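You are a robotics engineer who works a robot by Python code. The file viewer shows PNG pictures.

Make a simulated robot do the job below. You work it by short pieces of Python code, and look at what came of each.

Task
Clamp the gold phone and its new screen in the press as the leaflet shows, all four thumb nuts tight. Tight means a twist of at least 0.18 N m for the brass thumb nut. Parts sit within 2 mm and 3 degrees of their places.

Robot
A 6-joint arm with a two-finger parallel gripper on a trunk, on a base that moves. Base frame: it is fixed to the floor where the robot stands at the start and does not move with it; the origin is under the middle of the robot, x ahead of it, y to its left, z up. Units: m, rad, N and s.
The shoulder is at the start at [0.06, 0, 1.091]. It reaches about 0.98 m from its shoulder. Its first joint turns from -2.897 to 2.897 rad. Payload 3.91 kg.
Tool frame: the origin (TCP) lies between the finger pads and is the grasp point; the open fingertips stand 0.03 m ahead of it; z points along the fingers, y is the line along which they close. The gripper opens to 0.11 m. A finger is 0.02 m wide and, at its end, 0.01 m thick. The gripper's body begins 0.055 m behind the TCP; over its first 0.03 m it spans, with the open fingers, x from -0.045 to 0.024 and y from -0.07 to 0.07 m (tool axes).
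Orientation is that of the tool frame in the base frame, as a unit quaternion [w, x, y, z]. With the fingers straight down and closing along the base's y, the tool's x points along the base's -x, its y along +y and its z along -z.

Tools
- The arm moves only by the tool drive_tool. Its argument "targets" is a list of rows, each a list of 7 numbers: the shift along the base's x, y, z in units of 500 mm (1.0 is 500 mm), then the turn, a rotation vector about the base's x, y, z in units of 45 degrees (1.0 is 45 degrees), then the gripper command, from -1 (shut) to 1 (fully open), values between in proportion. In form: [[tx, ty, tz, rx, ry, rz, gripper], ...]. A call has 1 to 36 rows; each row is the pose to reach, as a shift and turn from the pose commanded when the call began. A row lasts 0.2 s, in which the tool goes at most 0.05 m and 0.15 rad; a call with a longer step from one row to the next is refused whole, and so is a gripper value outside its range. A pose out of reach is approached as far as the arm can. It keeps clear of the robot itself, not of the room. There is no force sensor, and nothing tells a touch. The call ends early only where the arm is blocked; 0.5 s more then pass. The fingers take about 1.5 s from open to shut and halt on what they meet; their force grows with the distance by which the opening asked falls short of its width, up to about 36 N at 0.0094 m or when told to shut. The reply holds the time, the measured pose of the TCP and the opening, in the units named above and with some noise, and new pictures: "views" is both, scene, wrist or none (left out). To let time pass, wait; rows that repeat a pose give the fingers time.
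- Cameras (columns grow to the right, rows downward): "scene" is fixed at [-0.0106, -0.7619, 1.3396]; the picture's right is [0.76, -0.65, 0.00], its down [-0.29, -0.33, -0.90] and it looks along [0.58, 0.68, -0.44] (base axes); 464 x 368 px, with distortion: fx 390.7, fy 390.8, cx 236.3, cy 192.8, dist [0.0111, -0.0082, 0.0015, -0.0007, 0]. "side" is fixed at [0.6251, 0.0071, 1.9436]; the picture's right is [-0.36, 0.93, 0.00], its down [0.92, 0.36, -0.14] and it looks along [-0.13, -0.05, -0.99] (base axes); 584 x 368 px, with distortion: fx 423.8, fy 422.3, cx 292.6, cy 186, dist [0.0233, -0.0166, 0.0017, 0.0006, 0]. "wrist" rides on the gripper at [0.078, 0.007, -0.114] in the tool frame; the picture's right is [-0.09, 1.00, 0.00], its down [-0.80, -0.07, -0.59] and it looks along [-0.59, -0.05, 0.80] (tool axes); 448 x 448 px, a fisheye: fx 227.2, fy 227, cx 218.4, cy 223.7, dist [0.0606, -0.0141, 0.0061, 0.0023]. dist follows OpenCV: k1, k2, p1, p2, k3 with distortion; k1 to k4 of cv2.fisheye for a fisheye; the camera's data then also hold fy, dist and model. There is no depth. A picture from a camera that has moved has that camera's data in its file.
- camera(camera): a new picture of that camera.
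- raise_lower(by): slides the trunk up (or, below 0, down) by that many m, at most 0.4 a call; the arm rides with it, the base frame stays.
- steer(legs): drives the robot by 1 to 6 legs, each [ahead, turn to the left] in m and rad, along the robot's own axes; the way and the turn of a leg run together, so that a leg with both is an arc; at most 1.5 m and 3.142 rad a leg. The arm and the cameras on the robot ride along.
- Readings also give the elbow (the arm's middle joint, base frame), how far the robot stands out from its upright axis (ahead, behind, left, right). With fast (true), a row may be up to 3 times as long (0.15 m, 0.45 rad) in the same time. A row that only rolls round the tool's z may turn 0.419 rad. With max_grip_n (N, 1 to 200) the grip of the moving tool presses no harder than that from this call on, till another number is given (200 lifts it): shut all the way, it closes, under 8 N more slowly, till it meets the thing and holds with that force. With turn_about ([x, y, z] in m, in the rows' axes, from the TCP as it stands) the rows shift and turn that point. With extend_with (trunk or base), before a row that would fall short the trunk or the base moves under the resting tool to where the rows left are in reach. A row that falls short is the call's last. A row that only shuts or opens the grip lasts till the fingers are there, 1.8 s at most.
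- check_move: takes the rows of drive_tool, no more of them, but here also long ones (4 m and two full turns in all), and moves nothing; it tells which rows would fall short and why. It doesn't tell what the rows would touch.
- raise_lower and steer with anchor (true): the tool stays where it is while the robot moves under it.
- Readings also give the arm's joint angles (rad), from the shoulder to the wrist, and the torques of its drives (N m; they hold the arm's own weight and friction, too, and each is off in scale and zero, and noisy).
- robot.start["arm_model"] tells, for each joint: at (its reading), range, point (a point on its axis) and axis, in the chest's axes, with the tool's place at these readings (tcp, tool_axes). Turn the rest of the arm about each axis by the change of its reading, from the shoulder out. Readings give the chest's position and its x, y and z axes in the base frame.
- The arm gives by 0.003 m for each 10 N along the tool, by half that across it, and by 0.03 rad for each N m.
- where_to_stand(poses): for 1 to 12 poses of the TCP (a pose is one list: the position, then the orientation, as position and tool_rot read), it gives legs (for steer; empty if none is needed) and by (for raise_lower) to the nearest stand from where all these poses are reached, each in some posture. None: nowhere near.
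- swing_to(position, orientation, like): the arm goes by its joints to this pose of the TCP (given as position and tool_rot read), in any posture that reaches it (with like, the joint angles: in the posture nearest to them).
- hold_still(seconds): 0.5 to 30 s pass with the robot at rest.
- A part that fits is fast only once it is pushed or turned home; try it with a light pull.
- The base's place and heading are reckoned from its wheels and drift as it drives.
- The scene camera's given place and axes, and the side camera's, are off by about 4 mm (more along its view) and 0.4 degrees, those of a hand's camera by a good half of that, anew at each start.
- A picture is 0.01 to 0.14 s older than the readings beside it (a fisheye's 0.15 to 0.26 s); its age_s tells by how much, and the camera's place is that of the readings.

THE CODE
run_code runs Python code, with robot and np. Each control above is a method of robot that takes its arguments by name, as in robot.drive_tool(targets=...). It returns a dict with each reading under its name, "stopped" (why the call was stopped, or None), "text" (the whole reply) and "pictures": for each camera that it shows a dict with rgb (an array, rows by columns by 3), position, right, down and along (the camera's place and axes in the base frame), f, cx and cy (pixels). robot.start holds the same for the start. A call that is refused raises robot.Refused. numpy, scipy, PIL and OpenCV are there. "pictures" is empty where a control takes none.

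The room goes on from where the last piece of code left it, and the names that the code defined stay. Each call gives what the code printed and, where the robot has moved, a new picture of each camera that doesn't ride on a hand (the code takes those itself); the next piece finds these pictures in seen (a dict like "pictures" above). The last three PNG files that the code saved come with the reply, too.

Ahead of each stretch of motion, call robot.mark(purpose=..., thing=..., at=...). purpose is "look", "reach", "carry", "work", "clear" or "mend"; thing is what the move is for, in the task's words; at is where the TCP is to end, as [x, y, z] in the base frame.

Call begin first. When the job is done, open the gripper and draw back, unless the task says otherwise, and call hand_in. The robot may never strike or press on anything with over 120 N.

Request:
begin()

```text
The code runs in /workdir/runs/start0.
clock: 0.0
position: [0.339, -0.3387, 1.1471]
tool_rot: [0.0, 0.0, 1.0, 0.0]
opening: 0.1098
joint angles: [0.883, 0.133, 0.0, 1.895, 0.0, 1.114, -0.883]
joint torques: [-0.47, -9.82, 0.08, -5.77, 0.02, -0.15, -0.12]
elbow: [0.1171, -0.0685, 1.4832]
trunk travel left (down, up): [-0.516, 0.094]
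robot x, y, heading: [-0.0022, -0.0006, -0.001]
stands out: [0.395, 0.26, 0.263, 0.409]
chest position: [0.0006, 0.0009, 1.0913]
chest axes: [[1.0, 0.0, 0.0], [0.0, 1.0, 0.0], [0.0, 0.0, 1.0]]
at 0 s; pictures: scene, side
```

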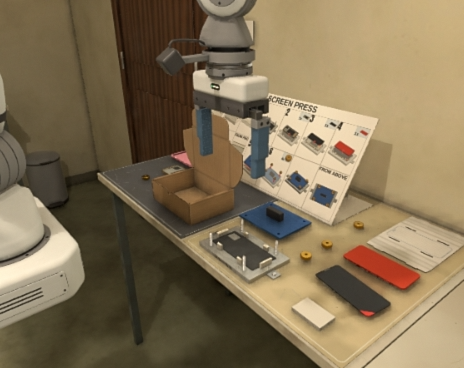

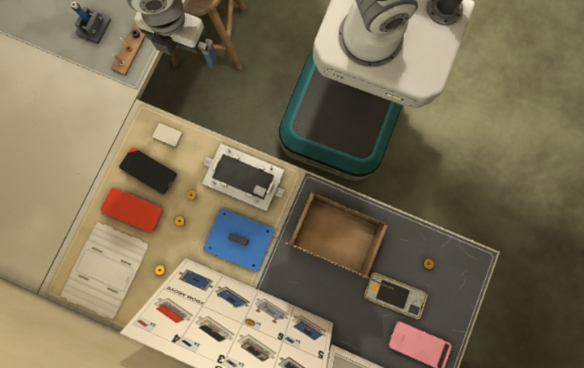

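```python
import numpy as np, cv2
from PIL import Image
print(robot.start.keys())
for k,v in robot.start.items():
    if k not in('pictures',): print(k, v)
P=robot.start['pictures']
for k,p in P.items():
    print(k,{a:b for a,b in p.items() if a!='rgb'})
def up(rgb,box=None,s=3):
    if box: rgb=rgb[box[1]:box[3],box[0]:box[2]]
    return cv2.resize(rgb,None,fx=s,fy=s,interpolation=cv2.INTER_CUBIC)
def save(n,a): Image.fromarray(a).save(n)
save('a.png',up(P['scene']['rgb'],(130,80,464,368),4))
save('b.png',up(P['side']['rgb'],(30,90,510,368),3))
w=robot.camera(camera='wrist')
print(w.keys())
print({a:b for a,b in w['pictures']['wrist'].items() if a!='rgb'})
save('c.png',up(w['pictures']['wrist']['rgb'],None,2))
```

```text
dict_keys(['stopped', 'text', 'clock', 'position', 'tool_rot', 'opening', 'joint angles', 'joint torques', 'elbow', 'trunk travel left (down, up)', 'robot x, y, heading', 'stands out', 'chest position', 'chest axes', 'pictures', 'arm_model'])
stopped None
text clock: 0.0
position: [0.339, -0.3387, 1.1471]
tool_rot: [0.0, 0.0, 1.0, 0.0]
opening: 0.1098
joint angles: [0.883, 0.133, 0.0, 1.895, 0.0, 1.114, -0.883]
joint torques: [-0.47, -9.82, 0.08, -5.77, 0.02, -0.15, -0.12]
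elbow: [0.1171, -0.0685, 1.4832]
trunk travel left (down, up): [-0.516, 0.094]
robot x, y, heading: [-0.0022, -0.0006, -0.001]
stands out: [0.395, 0.26, 0.263, 0.409]
chest position: [0.0006, 0.0009, 1.0913]
chest axes: [[1.0, 0.0, 0.0], [0.0, 1.0, 0.0], [0.0, 0.0, 1.0]]
clock 0.0
position [0.339, -0.3387, 1.1471]
tool_rot [0.0, 0.0, 1.0, 0.0]
opening 0.1098
joint angles [0.883, 0.133, 0.0, 1.895, 0.0, 1.114, -0.883]
joint torques [-0.47, -9.82, 0.08, -5.77, 0.02, -0.15, -0.12]
elbow [0.1171, -0.0685, 1.4832]
trunk travel left (down, up) [-0.516, 0.094]
robot x, y, heading [-0.0022, -0.0006, -0.001]
stands out [0.395, 0.26, 0.263, 0.409]
chest position [0.0006, 0.0009, 1.0913]
chest axes [[1.0, 0.0, 0.0], [0.0, 1.0, 0.0], [0.0, 0.0, 1.0]]
arm_model {'at': [0.88279, 0.13317, 0.0, 1.89578, -0.00017, 1.11265, -0.88279], 'range': [[-2.86234, 2.86234], [-1.46608, 2.05949], [0.0, 0.0], [0.03491, 2.56563], [-2.86234, 2.86234], [-2.00713, 2.00713], [-3.00197, 3.00197]], 'point': [[0.06, 0.0, -0.1598], [0.06, 0.0, 0.0002], [0.0701, -0.0123, 0.1191], [0.1174, -0.0699, 0.3916], [0.1955, -0.1649, 0.3731], [0.3388, -0.3392, 0.2619], [0.3388, -0.3392, 0.1919]], 'axis': [[0.0, 0.0, -1.0], [0.7725, 0.635, 0.0], [0.0, 0.0, 0.0], [0.7725, 0.635, 0.0], [0.5695, -0.6929, -0.4423], [0.7725, 0.635, -0.0001], [-0.0001, 0.0, -1.0]], 'slides': [False, False, False, False, False, False, False], 'tcp': [0.3388, -0.3392, 0.0569], 'tool_axes': [[-1.0, 0.0, 0.0001], [0.0, 1.0, 0.0], [-0.0001, 0.0, -1.0]]}
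scene {'position': array([-0.0106, -0.7619,  1.3396]), 'right': array([ 0.7604, -0.6494,  0.    ]), 'down': array([-0.2854, -0.3342, -0.8982]), 'along': array([ 0.5833,  0.683 , -0.4395]), 'f': 390.7, 'cx': 236.3, 'cy': 192.8, 'fy': 390.8, 'dist': array([ 0.0111, -0.0082,  0.0015, -0.0007,  0.    ]), 'model': 'radial', 'age_s': 0.018}
wrist {'position': array([ 0.2607, -0.3321,  1.262 ]), 'right': array([ 8.770e-02,  9.961e-01, -1.000e-04]), 'down': array([ 0.8011, -0.0705,  0.5944]), 'along': array([ 0.5921, -0.0522, -0.8042]), 'f': 227.2, 'cx': 218.4, 'cy': 223.7, 'fy': 227.0, 'dist': array([ 0.0606, -0.0141,  0.0061,  0.0023]), 'model': 'fisheye', 'age_s': 0.18}
side {'position': array([0.6251, 0.0071, 1.9436]), 'right': array([-0.3605,  0.9327,  0.    ]), 'down': array([ 0.9232,  0.3568, -0.1427]), 'along': array([-0.1331, -0.0514, -0.9898]), 'f': 423.8, 'cx': 292.6, 'cy': 186.0, 'fy': 422.3, 'dist': array([ 0.0233, -0.0166,  0.0017,  0.0006,  0.    ]), 'model': 'radial', 'age_s': 0.022}
dict_keys(['stopped', 'text', 'taken', 'pictures'])
{'position': array([ 0.2607, -0.3321,  1.262 ]), 'right': array([ 8.770e-02,  9.961e-01, -1.000e-04]), 'down': array([ 0.8011, -0.0705,  0.5944]), 'along': array([ 0.5921, -0.0522, -0.8042]), 'f': 227.2, 'cx': 218.4, 'cy': 223.7, 'fy': 227.0, 'dist': array([ 0.0606, -0.0141,  0.0061,  0.0023]), 'model': 'fisheye', 'age_s': 0.18}
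at 0 s; pictures: a.png, b.png, c.png
```

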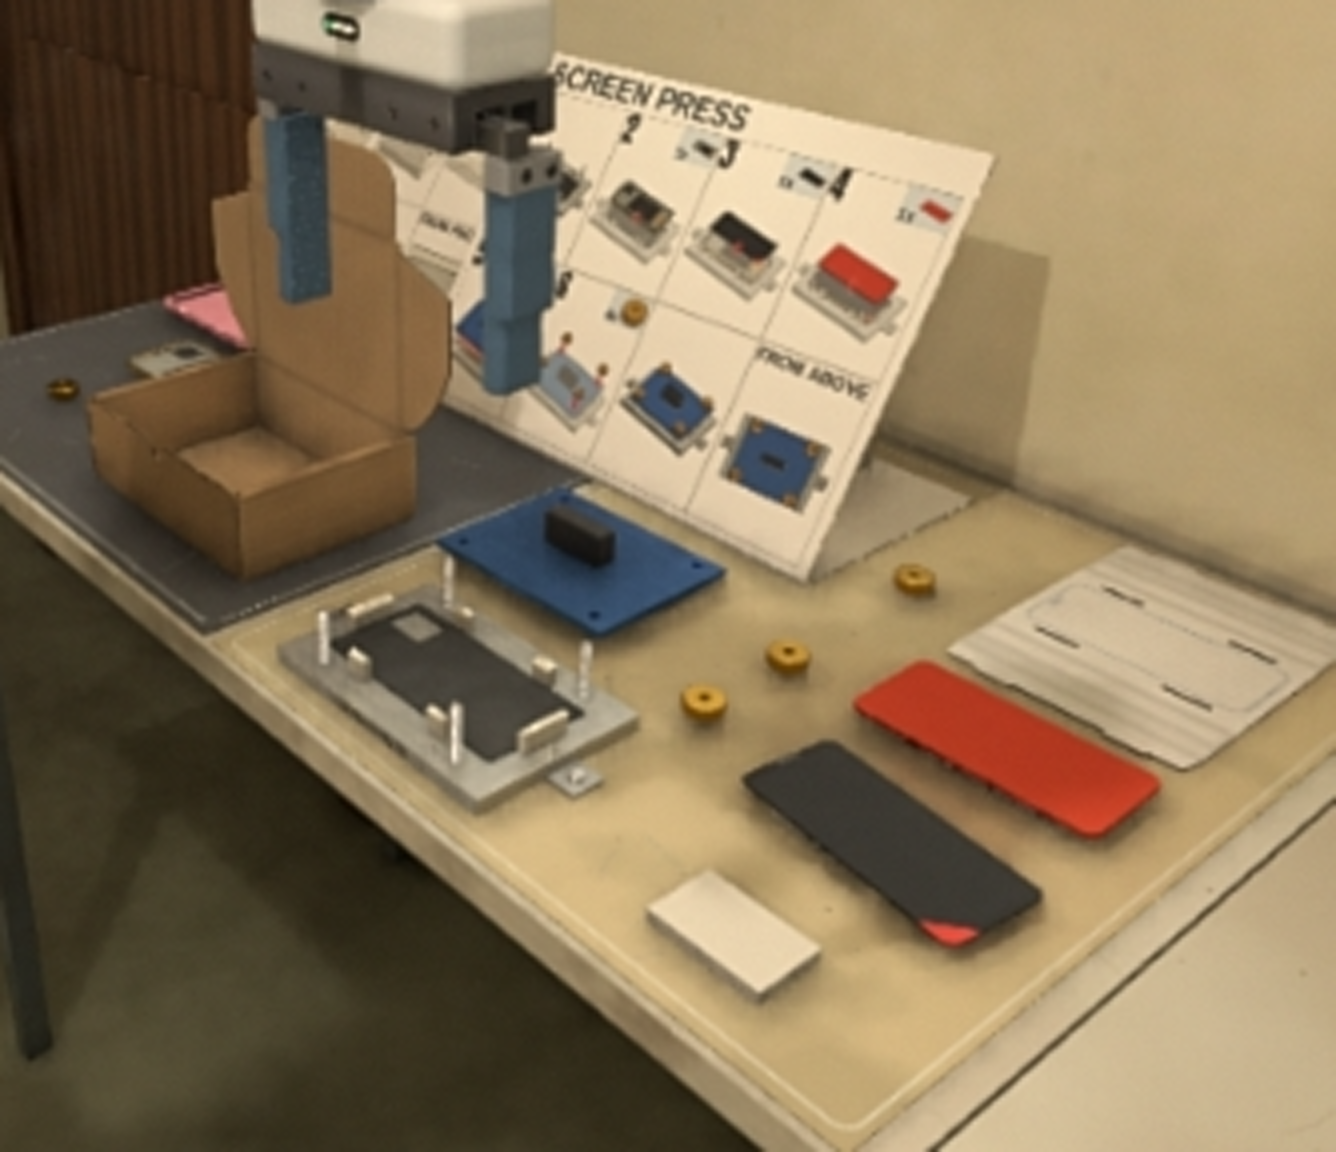

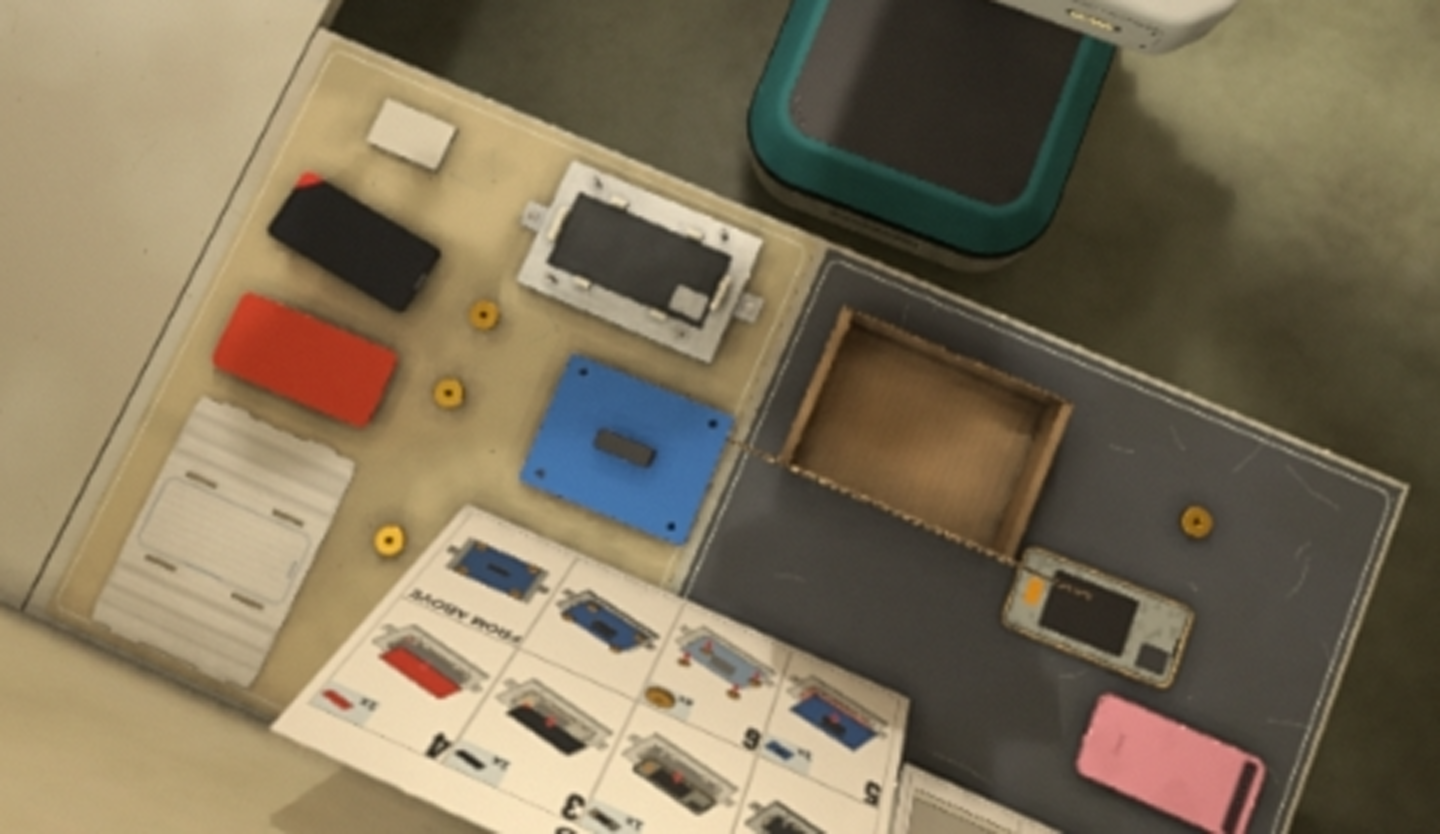

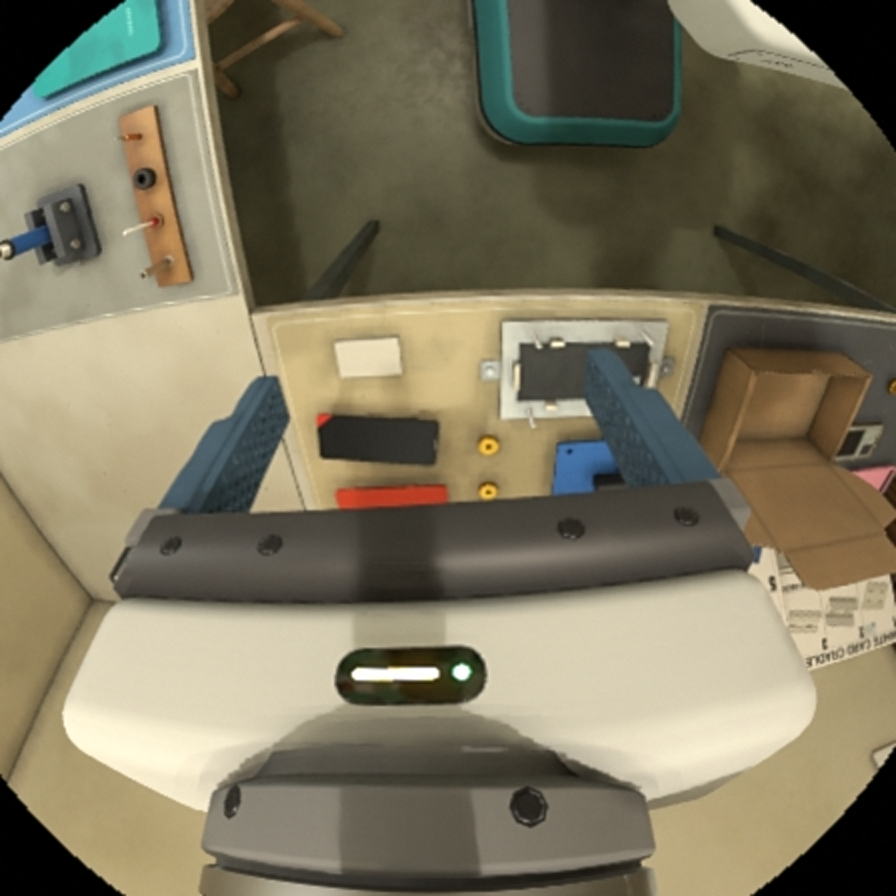

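```python
from scipy.spatial.transform import Rotation as Rot
from scipy.optimize import least_squares
def Rcam(p):
    R=np.stack([p['right'],p['down'],p['along']])
    U,_,Vt=np.linalg.svd(R); return U@Vt
def Kof(p): return np.array([[p['f'],0,p['cx']],[0,p.get('fy',p['f']),p['cy']],[0,0,1.]])
def proj(p,X):
    X=np.asarray(X,float); sh=X.shape[:-1]
    c=(X.reshape(-1,3)-p['position'])@Rcam(p).T
    d=p['dist']
    if p['model']=='fisheye':
        r=np.hypot(c[:,0],c[:,1]); th=np.arctan2(r,c[:,2])
        td=th*(1+d[0]*th**2+d[1]*th**4+d[2]*th**6+d[3]*th**8)
        s=td/np.maximum(r,1e-12); x=c[:,0]*s; y=c[:,1]*s
    else:
        a=c[:,0]/c[:,2]; b=c[:,1]/c[:,2]; r2=a*a+b*b
        k=1+d[0]*r2+d[1]*r2**2+d[4]*r2**3
        x=a*k+2*d[2]*a*b+d[3]*(r2+2*a*a); y=b*k+d[2]*(r2+2*b*b)+2*d[3]*a*b
    return np.stack([p['f']*x+p['cx'],p['fy']*y+p['cy']],-1).reshape(sh+(2,))
def ray(p,uv):
    uv=np.asarray(uv,float).reshape(-1,2)
    d=p['dist']
    if p['model']=='fisheye':
        x=(uv[:,0]-p['cx'])/p['f']; y=(uv[:,1]-p['cy'])/p['fy']; td=np.hypot(x,y); th=td.copy()
        for i in range(30): th=td/(1+d[0]*th**2+d[1]*th**4+d[2]*th**6+d[3]*th**8)
        s=np.sin(th)/np.maximum(td,1e-12); c=np.stack([x*s,y*s,np.cos(th)],-1)
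    else:
        n=cv2.undistortPoints(uv.reshape(-1,1,2),Kof(p),np.array(d)).reshape(-1,2)
        c=np.c_[n,np.ones(len(n))]; c/=np.linalg.norm(c,axis=1)[:,None]
    return c@Rcam(p)
def onz(p,uv,z):
    r=ray(p,uv); t=(z-p['position'][2])/r[:,2]
    return np.squeeze(p['position']+r*t[:,None])
def tri(*obs):
    A=np.zeros((3,3)); b=np.zeros(3)
    for p,uv in obs:
        r=ray(p,uv)[0]; M=np.eye(3)-np.outer(r,r); A+=M; b+=M@p['position']
    X=np.linalg.solve(A,b)
    return X,[np.round(proj(p,X)-np.array(uv),2) for p,uv in obs]
def shot(cam,n=6):
    ps=[robot.camera(camera=cam)['pictures'][cam] for i in range(n)]
    p=dict(ps[-1]); p['rgb']=np.clip(np.mean([q['rgb'].astype(float) for q in ps],0)+.5,0,255).astype(np.uint8)
    for k in('position','right','down','along'): p[k]=np.mean([q[k] for q in ps],0)
    return p
def plane(p,o,ex,ey,w,h,res):
    # o top-left
    u,v=np.meshgrid(np.arange(int(w/res))*res,np.arange(int(h/res))*res)
    X=np.array(o)+u[...,None]*np.array(ex)+v[...,None]*np.array(ey)
    m=proj(p,X).astype(np.float32)
    return cv2.remap(p['rgb'],m[...,0],m[...,1],cv2.INTER_CUBIC)
def ortho(p,cx,cy,z,w=.2,h=.2,res=.00025,grid=.01):
    # picture right = -y, down = -x  (as seen by the robot)
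    im=plane(p,[cx+h/2,cy+w/2,z],[0,-1,0],[-1,0,0],w,h,res).copy()
    if grid:
        for x in np.arange(np.ceil((cx-h/2)/grid),np.floor((cx+h/2)/grid)+1)*grid:
            r=int(round((cx+h/2-x)/res)); cv2.line(im,(0,r),(8,r),(0,255,255),1); cv2.putText(im,'%.0f'%(x*1000),(10,r+4),0,.38,(0,255,255),1)
        for y in np.arange(np.ceil((cy-w/2)/grid),np.floor((cy+w/2)/grid)+1)*grid:
            c=int(round((cy+w/2-y)/res)); cv2.line(im,(c,0),(c,8),(0,255,255),1); cv2.putText(im,'%.0f'%(y*1000),(c-14,20),0,.38,(0,255,255),1)
    return im
S0=shot('scene',12); T0=shot('side',12); W0=shot('wrist',8)
save('a.png',up(S0['rgb'],(220,85,390,235),7))
save('b.png',up(T0['rgb'],(110,250,400,368),5))
save('c.png',up(S0['rgb'],(190,190,350,290),8))
```

```text
at 0 s; pictures: a.png, b.png, c.png
```

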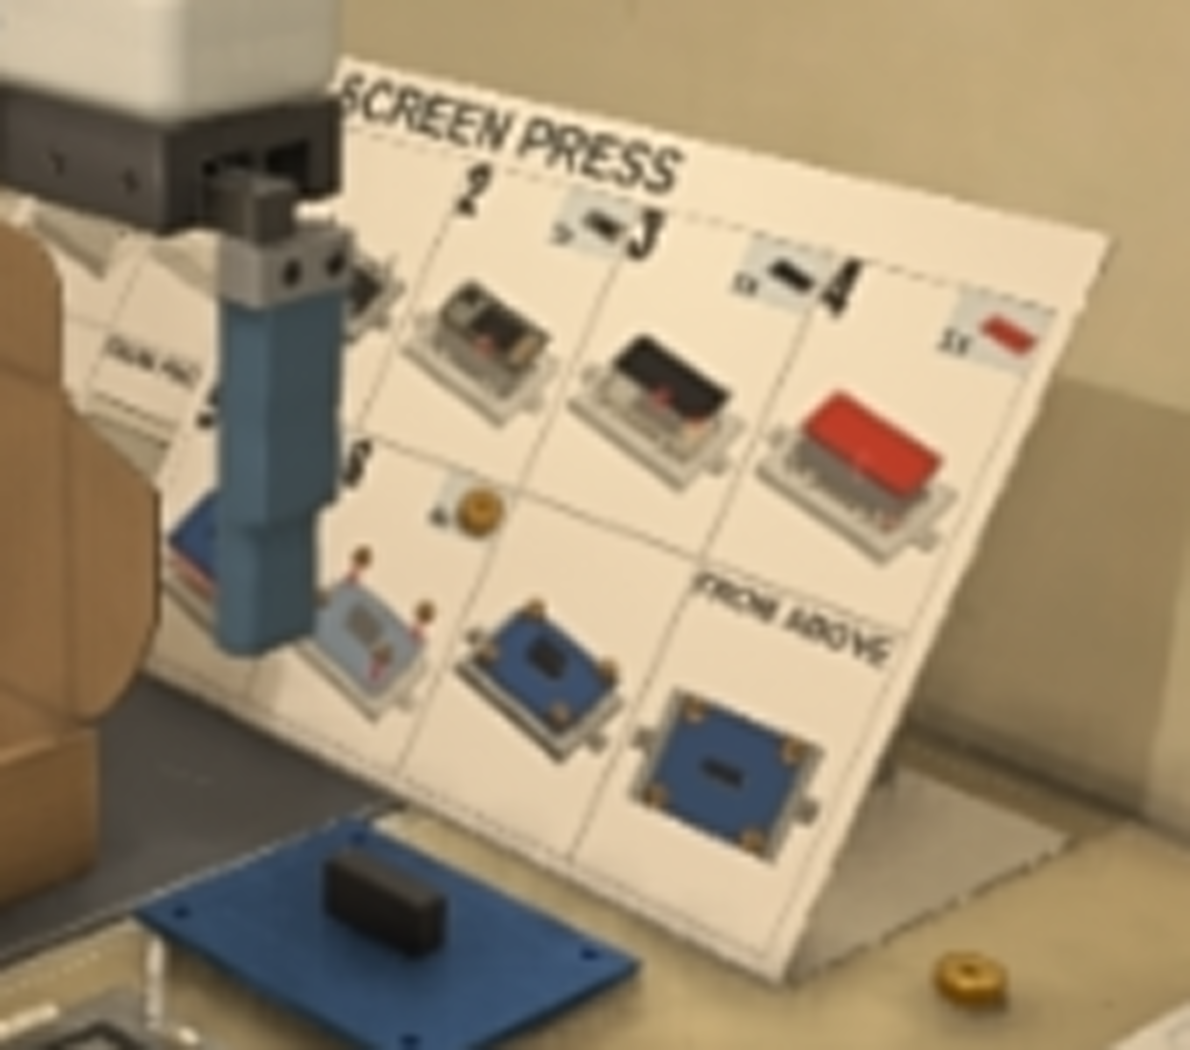

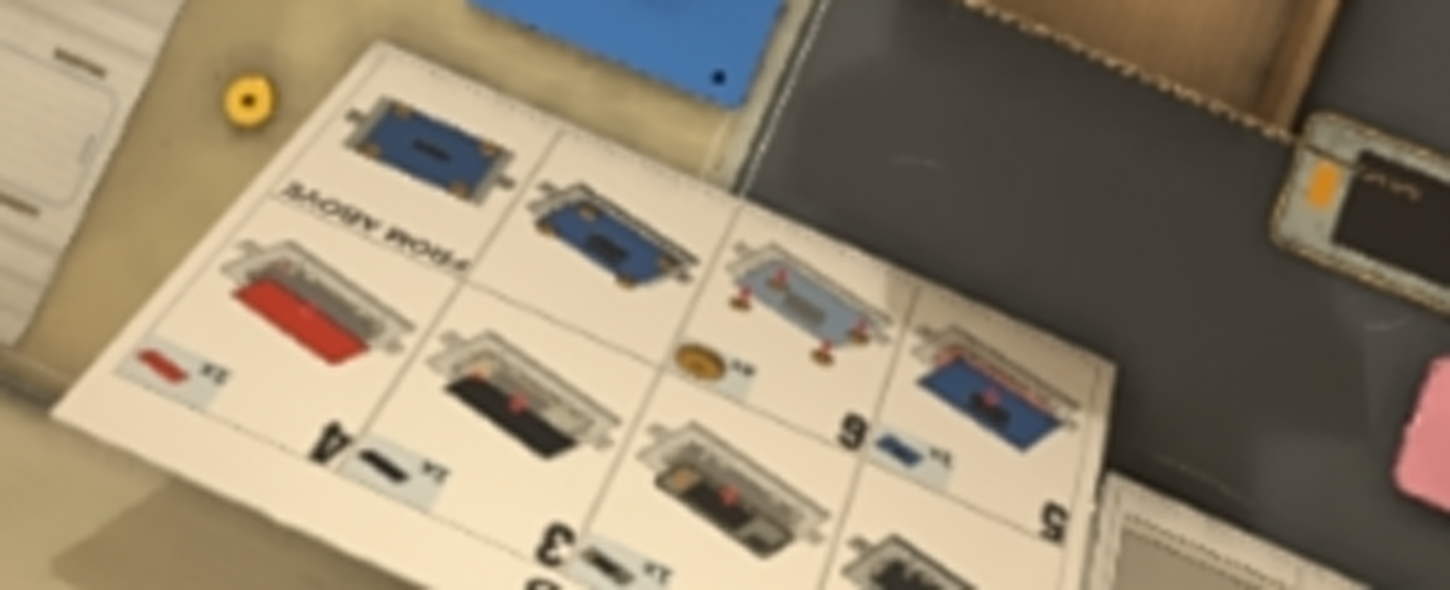

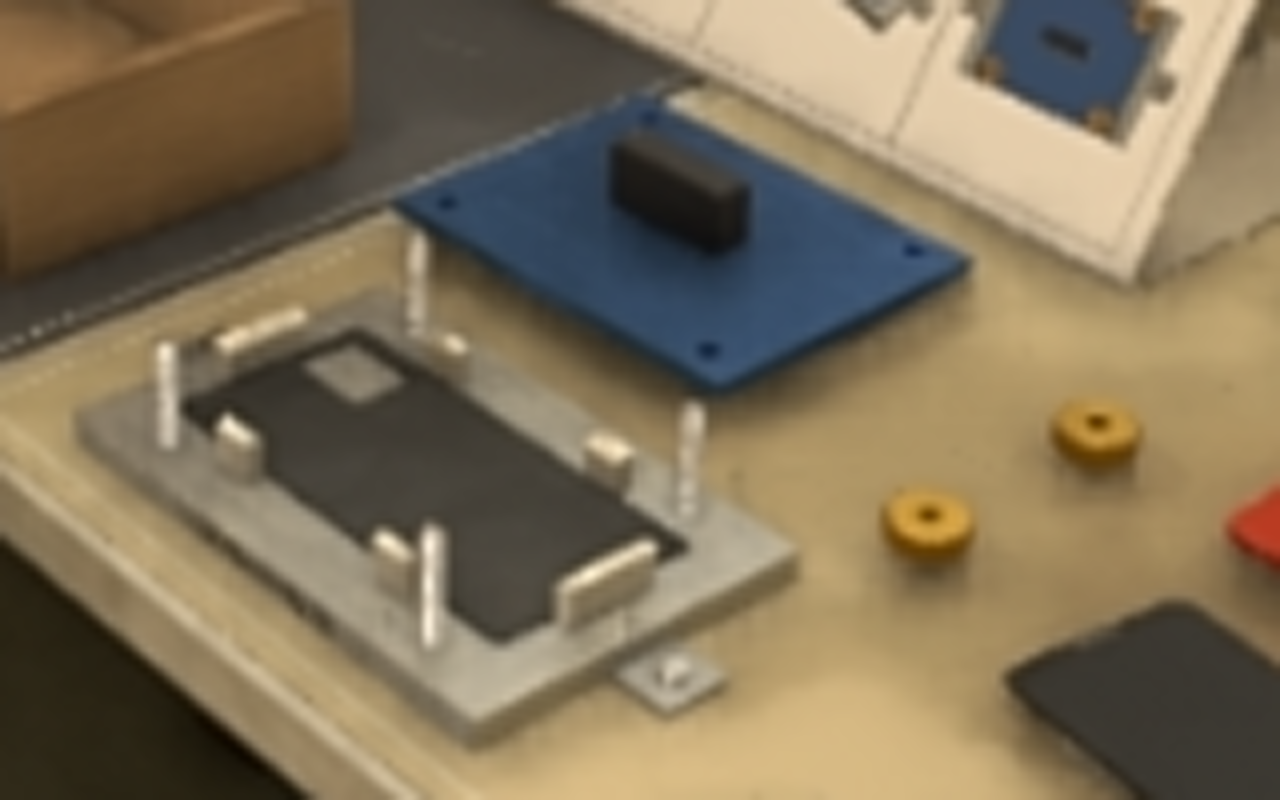

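```python
def px(u,v,x0,y0,s): return ((u+.5)/s-.5+x0,(v+.5)/s-.5+y0)
sc=lambda u,v:px(u,v,190,190,8); sd=lambda u,v:px(u,v,30,90,3); sa=lambda u,v:px(u,v,130,80,4); wr=lambda u,v:px(u,v,0,0,2)
for n,a,b,c in [('nut1',sc(929,514),sd(484,314),wr(488,446)),('nut2',sc(1098,422),sd(448,393),wr(488,491)),('nut3',sa(914,574),sd(389,540),None),('nut4',sa(63,385),sd(1196,521),None),
   ('hole near right',sc(708,349),sd(583,372),wr(570,451)),('hole near left',sc(448,203),sd(712,424),None),('hole far left',sc(650,118),sd(671,526),None),('hole far right',sc(913,249),sd(539,473),None),
   ('base nr',sc(472,722),sd(577,161),wr(503,321)),('base fr',sc(797,552),sd(517,277),wr(501,419)),('base nl',sc(77,415),sd(763,237),wr(668,322)),('screw',sc(672,670),sd(535,215),wr(489,370)),
   ('leaf br',sc(1130,282),sd(468,506),None),('leaf tr',sa(995,157),sd(272,729),None),('table c',sa(207,632),sd(828,250),wr(709,306))]:
    o=[(S0,a),(T0,b)]
    X,e=tri(*o); s=''
    if c: X2,e2=tri(*o,(W0,c)); s=(X2.round(4),e2)
    print(n,X.round(4),e,s)
```

```text
nut1 [ 0.5937 -0.2976  0.8187] [array([-0.67,  0.06]), array([-0.55,  0.21])] (array([ 0.5928, -0.2983,  0.8176]), [array([-0.72,  0.74]), array([-0.56, -0.12]), array([0.42, 0.75])])
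nut2 [ 0.6696 -0.2993  0.8185] [array([-0.51,  0.06]), array([-0.45,  0.16])] (array([ 0.6687, -0.2998,  0.8166]), [array([-0.65,  0.96]), array([-0.31, -0.2 ]), array([0.31, 1.02])])
nut3 [ 0.8049 -0.296   0.8188] [array([-0.44,  0.07]), array([-0.44,  0.14])] 
nut4 [0.5376 0.352  0.8145] [array([-0.48, -0.07]), array([-0.5 ,  0.35])] 
hole near right [ 0.6096 -0.195   0.8191] [array([-0.4 ,  0.03]), array([-0.35,  0.15])] (array([ 0.609 , -0.1953,  0.818 ]), [array([-0.51,  0.54]), array([-0.29, -0.06]), array([0.2 , 0.63])])
hole near left [ 0.6111 -0.0715  0.8181] [array([-0.29,  0.01]), array([-0.27,  0.14])] 
hole far left [ 0.7064 -0.0725  0.8185] [array([-0.44,  0.03]), array([-0.44,  0.21])] 
hole far right [ 0.7051 -0.1967  0.8199] [array([-0.3 ,  0.03]), array([-0.29,  0.12])] 
base nr [ 0.4345 -0.2761  0.8137] [array([-1.35,  0.03]), array([-0.94,  0.46])] (array([ 0.434 , -0.2771,  0.8135]), [array([-1.22,  0.48]), array([-1.19,  0.17]), array([0.75, 0.3 ])])
base fr [ 0.5525 -0.2839  0.8171] [array([-0.85,  0.06]), array([-0.67,  0.27])] (array([ 0.5526, -0.2836,  0.8172]), [array([-0.92, -0.06]), array([-0.59,  0.35]), array([-0.22, -0.05])])
base nl [ 0.4396 -0.0919  0.8158] [array([-1.07, -0.04]), array([-0.81,  0.51])] (array([ 0.4397, -0.0924,  0.8156]), [array([-0.9,  0.1]), array([-1.  ,  0.51]), array([ 0.42, -0.13])])
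screw [ 0.4937 -0.2926  0.8106] [array([-0.94,  0.04]), array([-0.7,  0.3])] (array([ 0.4929, -0.2936,  0.81  ]), [array([-0.91,  0.61]), array([-0.85, -0.04]), array([0.62, 0.55])])
leaf br [ 0.7553 -0.2463  0.8102] [array([-0.74,  0.1 ]), array([-0.72,  0.26])] 
leaf tr [ 0.904  -0.2505  1.0695] [array([-0.29,  0.09]), array([-0.39,  0.12])] 
table c [ 0.4269 -0.0329  0.8034] [array([-0.75, -0.04]), array([-0.57,  0.38])] (array([ 0.4265, -0.0336,  0.8024]), [array([-0.7 ,  0.46]), array([-0.77,  0.22]), array([0.64, 0.38])])
at 0 s; pictures: none, as the robot has not moved
```

```python
save('a.png',ortho(T0,.63,-.31,.815,.56,.46,.0004,.02))
save('b.png',ortho(T0,.63,.22,.815,.56,.46,.0004,.02))
o=np.array([0.904,-0.2505,1.0695]); b=np.array([0.7553,-0.2463,0.8102])
ey=(b-o); L=np.linalg.norm(ey); ey/=L
bl=onz(T0,px(1115,366,110,250,5),.81); print(bl,L)
ex=(b-bl); Wd=np.linalg.norm(ex); ex/=Wd
LF=(o-ex*Wd,ex,ey,Wd,L)
A=plane(S0,*LF,.0005); B=plane(T0,*LF,.0005)
save('c.png',np.vstack([A,B]))
```

```text
[0.76828202 0.17272542 0.81      ] 0.29894116477996124
at 0 s; pictures: a.png, b.png, c.png
```

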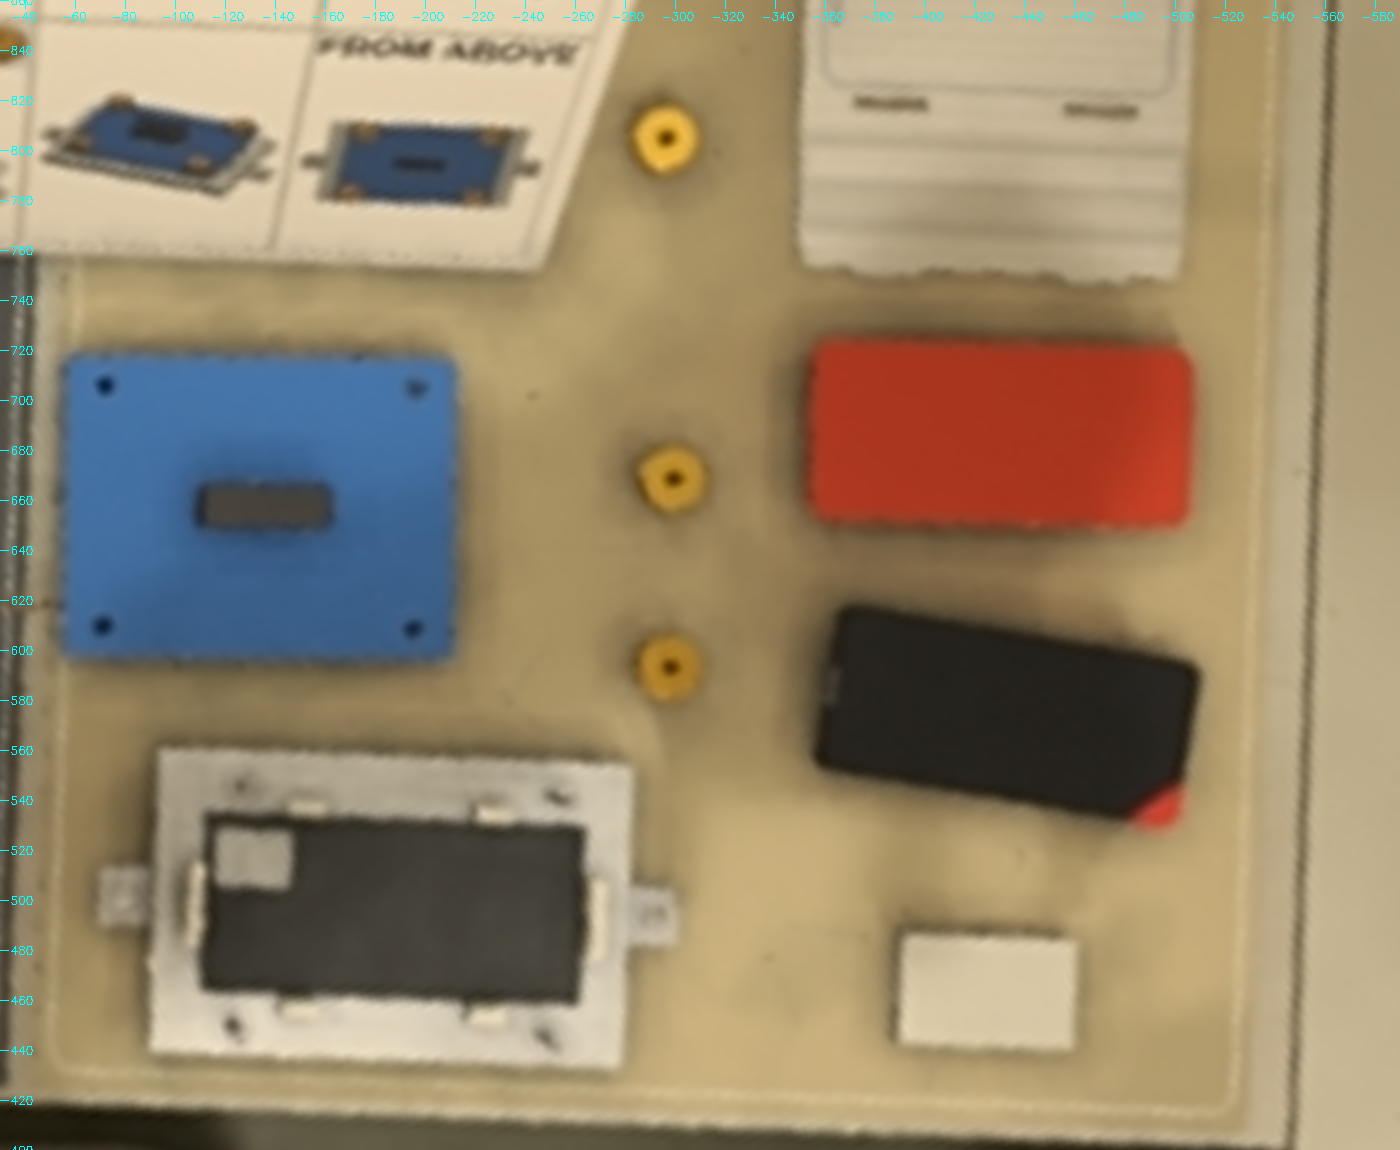

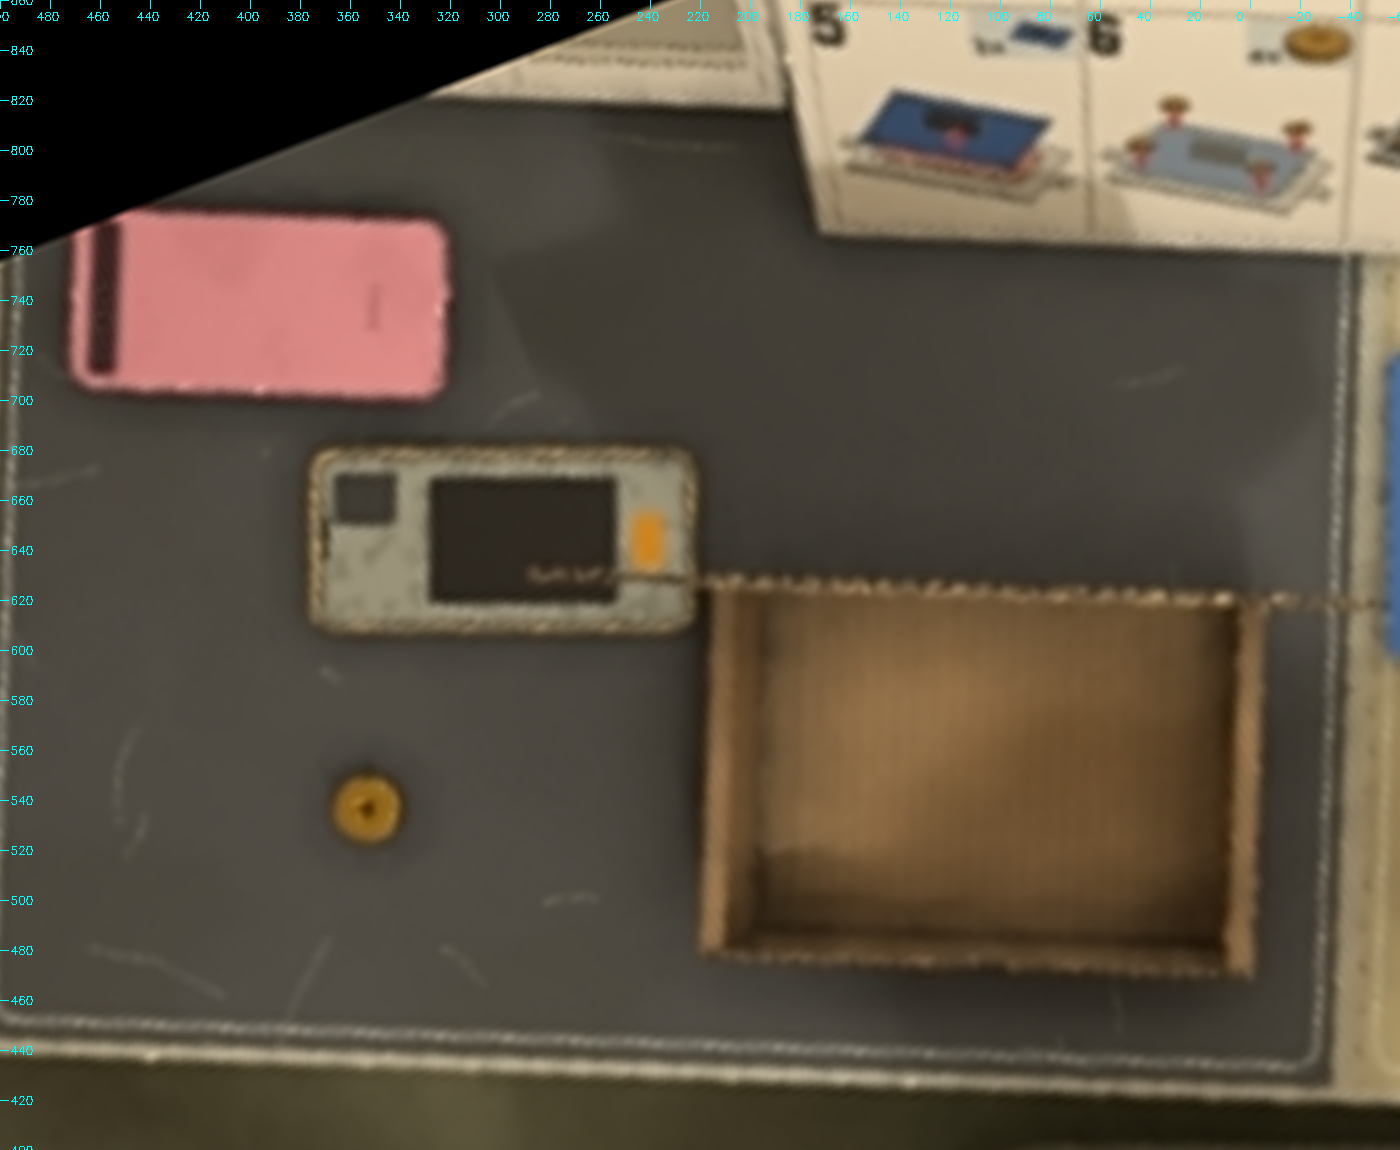

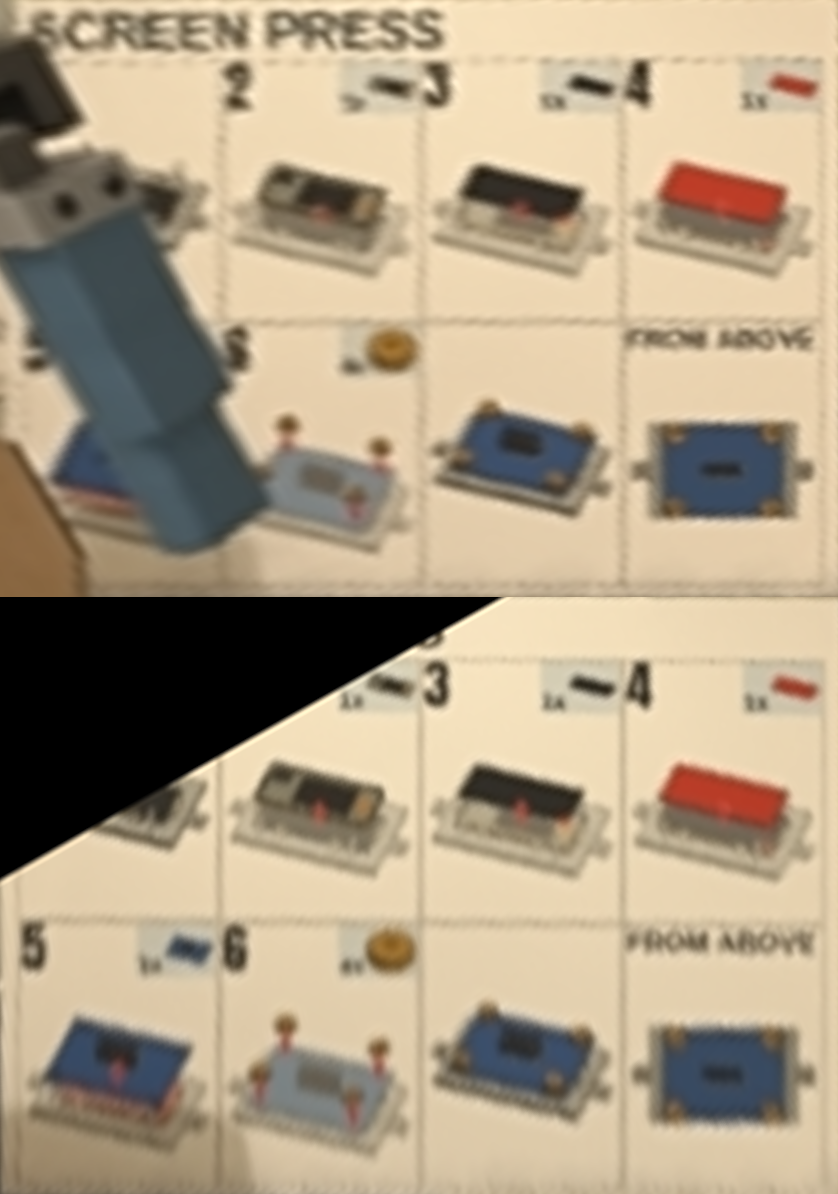

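```python
save('a.png',up(S0['rgb'],(285,230,435,335),9))
save('b.png',up(S0['rgb'],(130,90,270,235),8))
save('c.png',up(W0['rgb'],(150,150,350,260),7))
```

```text
at 0 s; pictures: a.png, b.png, c.png
```

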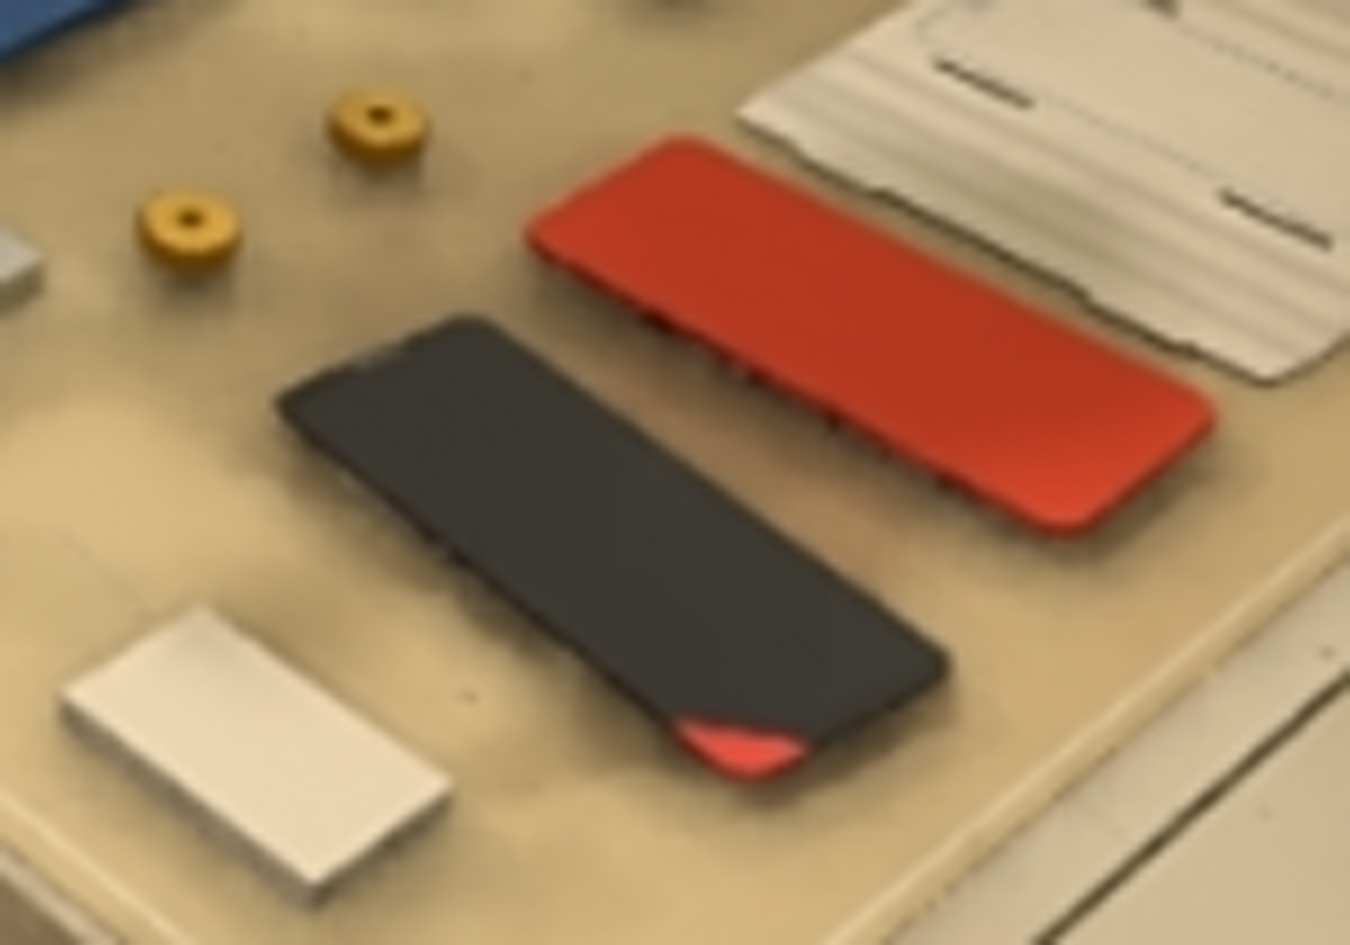

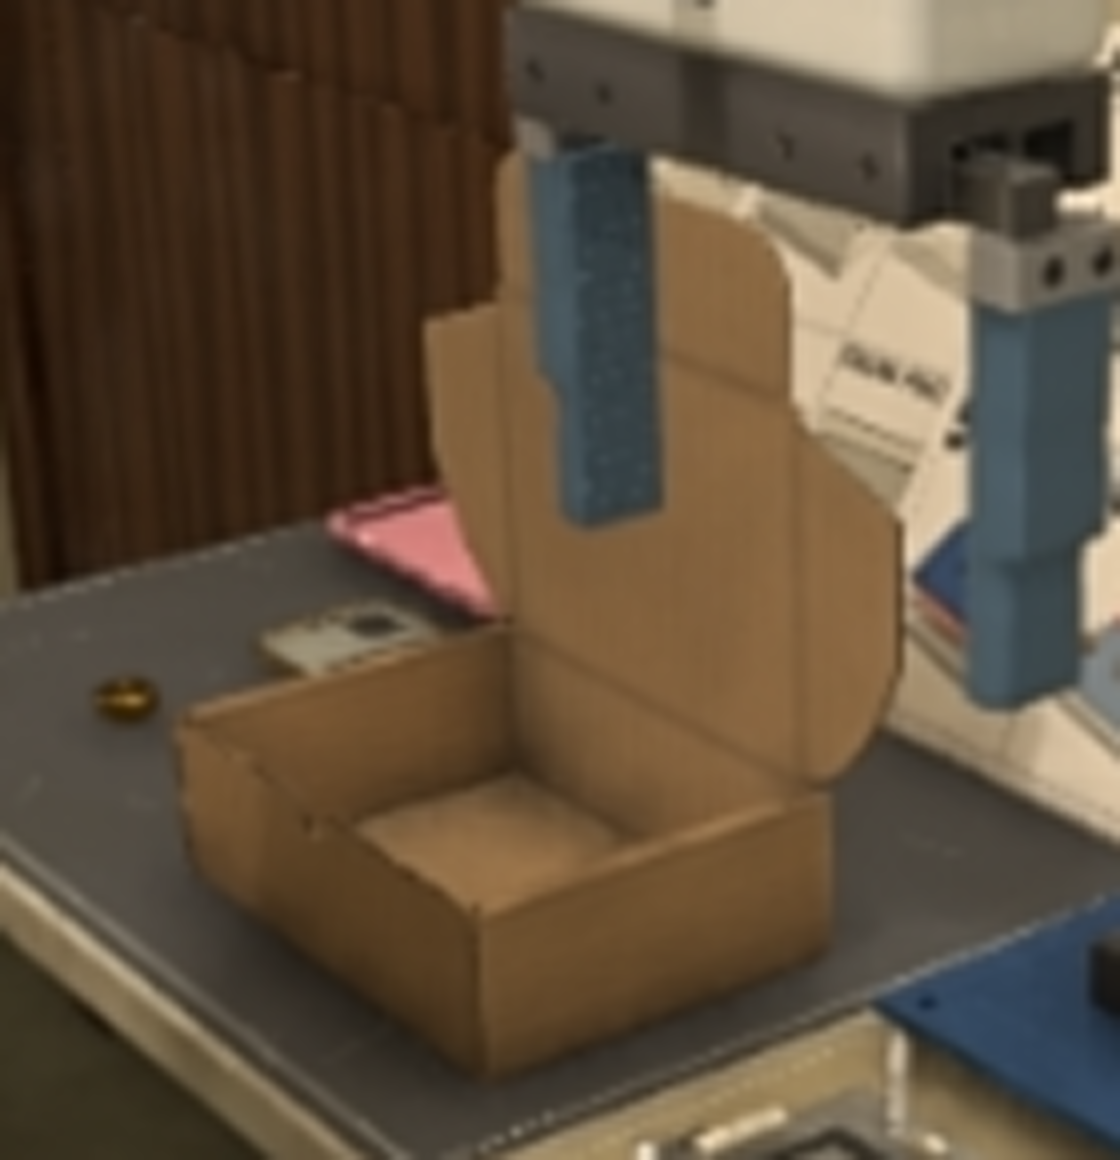

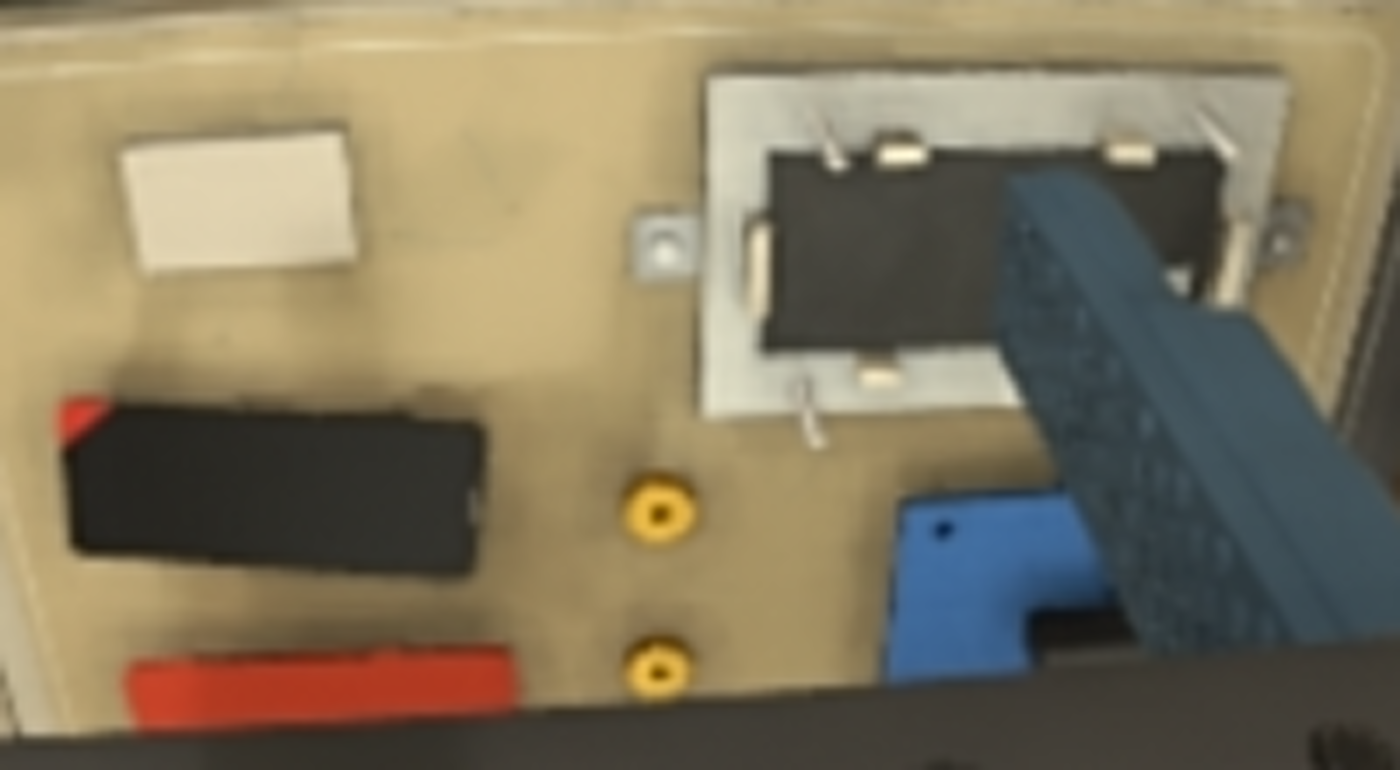

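```python
def onplane(p,uv,o,n):
    r=ray(p,uv); n=np.array(n,float); t=((np.array(o)-p['position'])@n)/(r@n); return np.squeeze(p['position']+r*t[:,None])
sb=lambda u,v:px(u,v,130,90,8)
print('box', tri((S0,sb(480,910)),(T0,sd(846,308))), tri((S0,sb(828,795)),(T0,sd(783,462))), tri((S0,sb(178,722)),(T0,sd(1073,405))))
for n,q in dict(leftflap_top=(424,322),leftflap_mid=(440,480),leftflap_low=(495,615),lid_l=(497,305),lid_tl=(500,160),lid_tr=(780,240),rightflap_top=(900,515),rightflap_low=(895,700),hinge=(825,790)).items():
    print(n,onplane(S0,sb(*q),[.62,0,0],[1,-.03,0]).round(3))
s2=lambda u,v:px(u,v,285,230,9); w2=lambda u,v:px(u,v,150,150,7)
print('studs')
for a,b in [(sc(432,527),w2(838,163)),(sc(693,405),w2(818,440)),(sc(167,347),w2(1228,155)),(sc(430,645),w2(812,112)),(sc(688,513),w2(803,382)),(sc(168,445),w2(1197,105)),(sc(392,540),w2(902,155)),(sc(607,442),w2(880,378)),(sc(236,425),w2(1130,152)),(sc(500,642),w2(770,153)),(sc(690,548),w2(762,347)),
  (s2(745,755),w2(78,412)),(s2(283,400),w2(482,427)),(s2(470,318),w2(472,572)),(s2(948,660),w2(75,550)),(s2(530,230),w2(512,652)),(s2(1060,528),w2(130,665))]:
    X,e=tri((S0,a),(W0,b)); print(X.round(4),e)
```

```text
box (array([0.47977801, 0.00165071, 0.86944617]), [array([-0.66, -0.04]), array([-0.56,  0.36])]) (array([ 0.62172317, -0.00247983,  0.86813349]), [array([-1.17,  0.  ]), array([-1.14,  0.64])]) (array([0.48705366, 0.21019715, 0.86308634]), [array([-0.49, -0.06]), array([-0.46,  0.33])])
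leftflap_top [0.627 0.242 0.981]
leftflap_mid [0.627 0.238 0.918]
leftflap_low [0.626 0.202 0.871]
lid_l [0.626 0.189 1.001]
lid_tl [0.625 0.181 1.057]
lid_tr [0.62  0.014 1.063]
rightflap_top [ 0.619 -0.048  0.986]
rightflap_low [ 0.619 -0.046  0.92 ]
hinge [ 0.62  -0.008  0.873]
studs
[ 0.4466 -0.2489  0.8551] [array([-0.44,  0.16]), array([-0.22,  0.45])]
[ 0.5413 -0.2522  0.8545] [array([-0.65,  0.36]), array([-0.28,  0.72])]
[ 0.4488 -0.1305  0.8543] [array([-0.17,  0.04]), array([-0.1 ,  0.17])]
[ 0.4463 -0.2493  0.8171] [array([-0.32,  0.11]), array([-0.15,  0.31])]
[ 0.5437 -0.2504  0.8159] [array([-0.58,  0.3 ]), array([-0.24,  0.6 ])]
[ 0.4494 -0.1262  0.8176] [array([-0.73,  0.13]), array([-0.43,  0.67])]
[ 0.4536 -0.2253  0.8352] [array([-0.2 ,  0.07]), array([-0.1,  0.2])]
[ 0.532  -0.2286  0.8345] [array([-0.45,  0.22]), array([-0.2 ,  0.47])]
[ 0.455  -0.1544  0.8366] [array([-0.19,  0.05]), array([-0.11,  0.19])]
[ 0.4586 -0.2628  0.8194] [array([-0.63,  0.23]), array([-0.29,  0.61])]
[ 0.5285 -0.265   0.8183] [array([-0.89,  0.45]), array([-0.38,  0.91])]
[ 0.5363 -0.4954  0.8142] [array([-1.19,  0.84]), array([-0.35,  1.08])]
[ 0.5543 -0.3589  0.8156] [array([-1.12,  0.71]), array([-0.4 ,  1.13])]
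[ 0.616  -0.3677  0.8148] [array([-0.85,  0.64]), array([-0.27,  0.89])]
[ 0.5918 -0.5092  0.8171] [array([-0.88,  0.72]), array([-0.24,  0.83])]
[ 0.6551 -0.3564  0.8164] [array([-1.06,  0.86]), array([-0.33,  1.14])]
[ 0.6503 -0.5023  0.8159] [array([-1.17,  1.04]), array([-0.31,  1.13])]
at 0 s; pictures: none, as the robot has not moved
```

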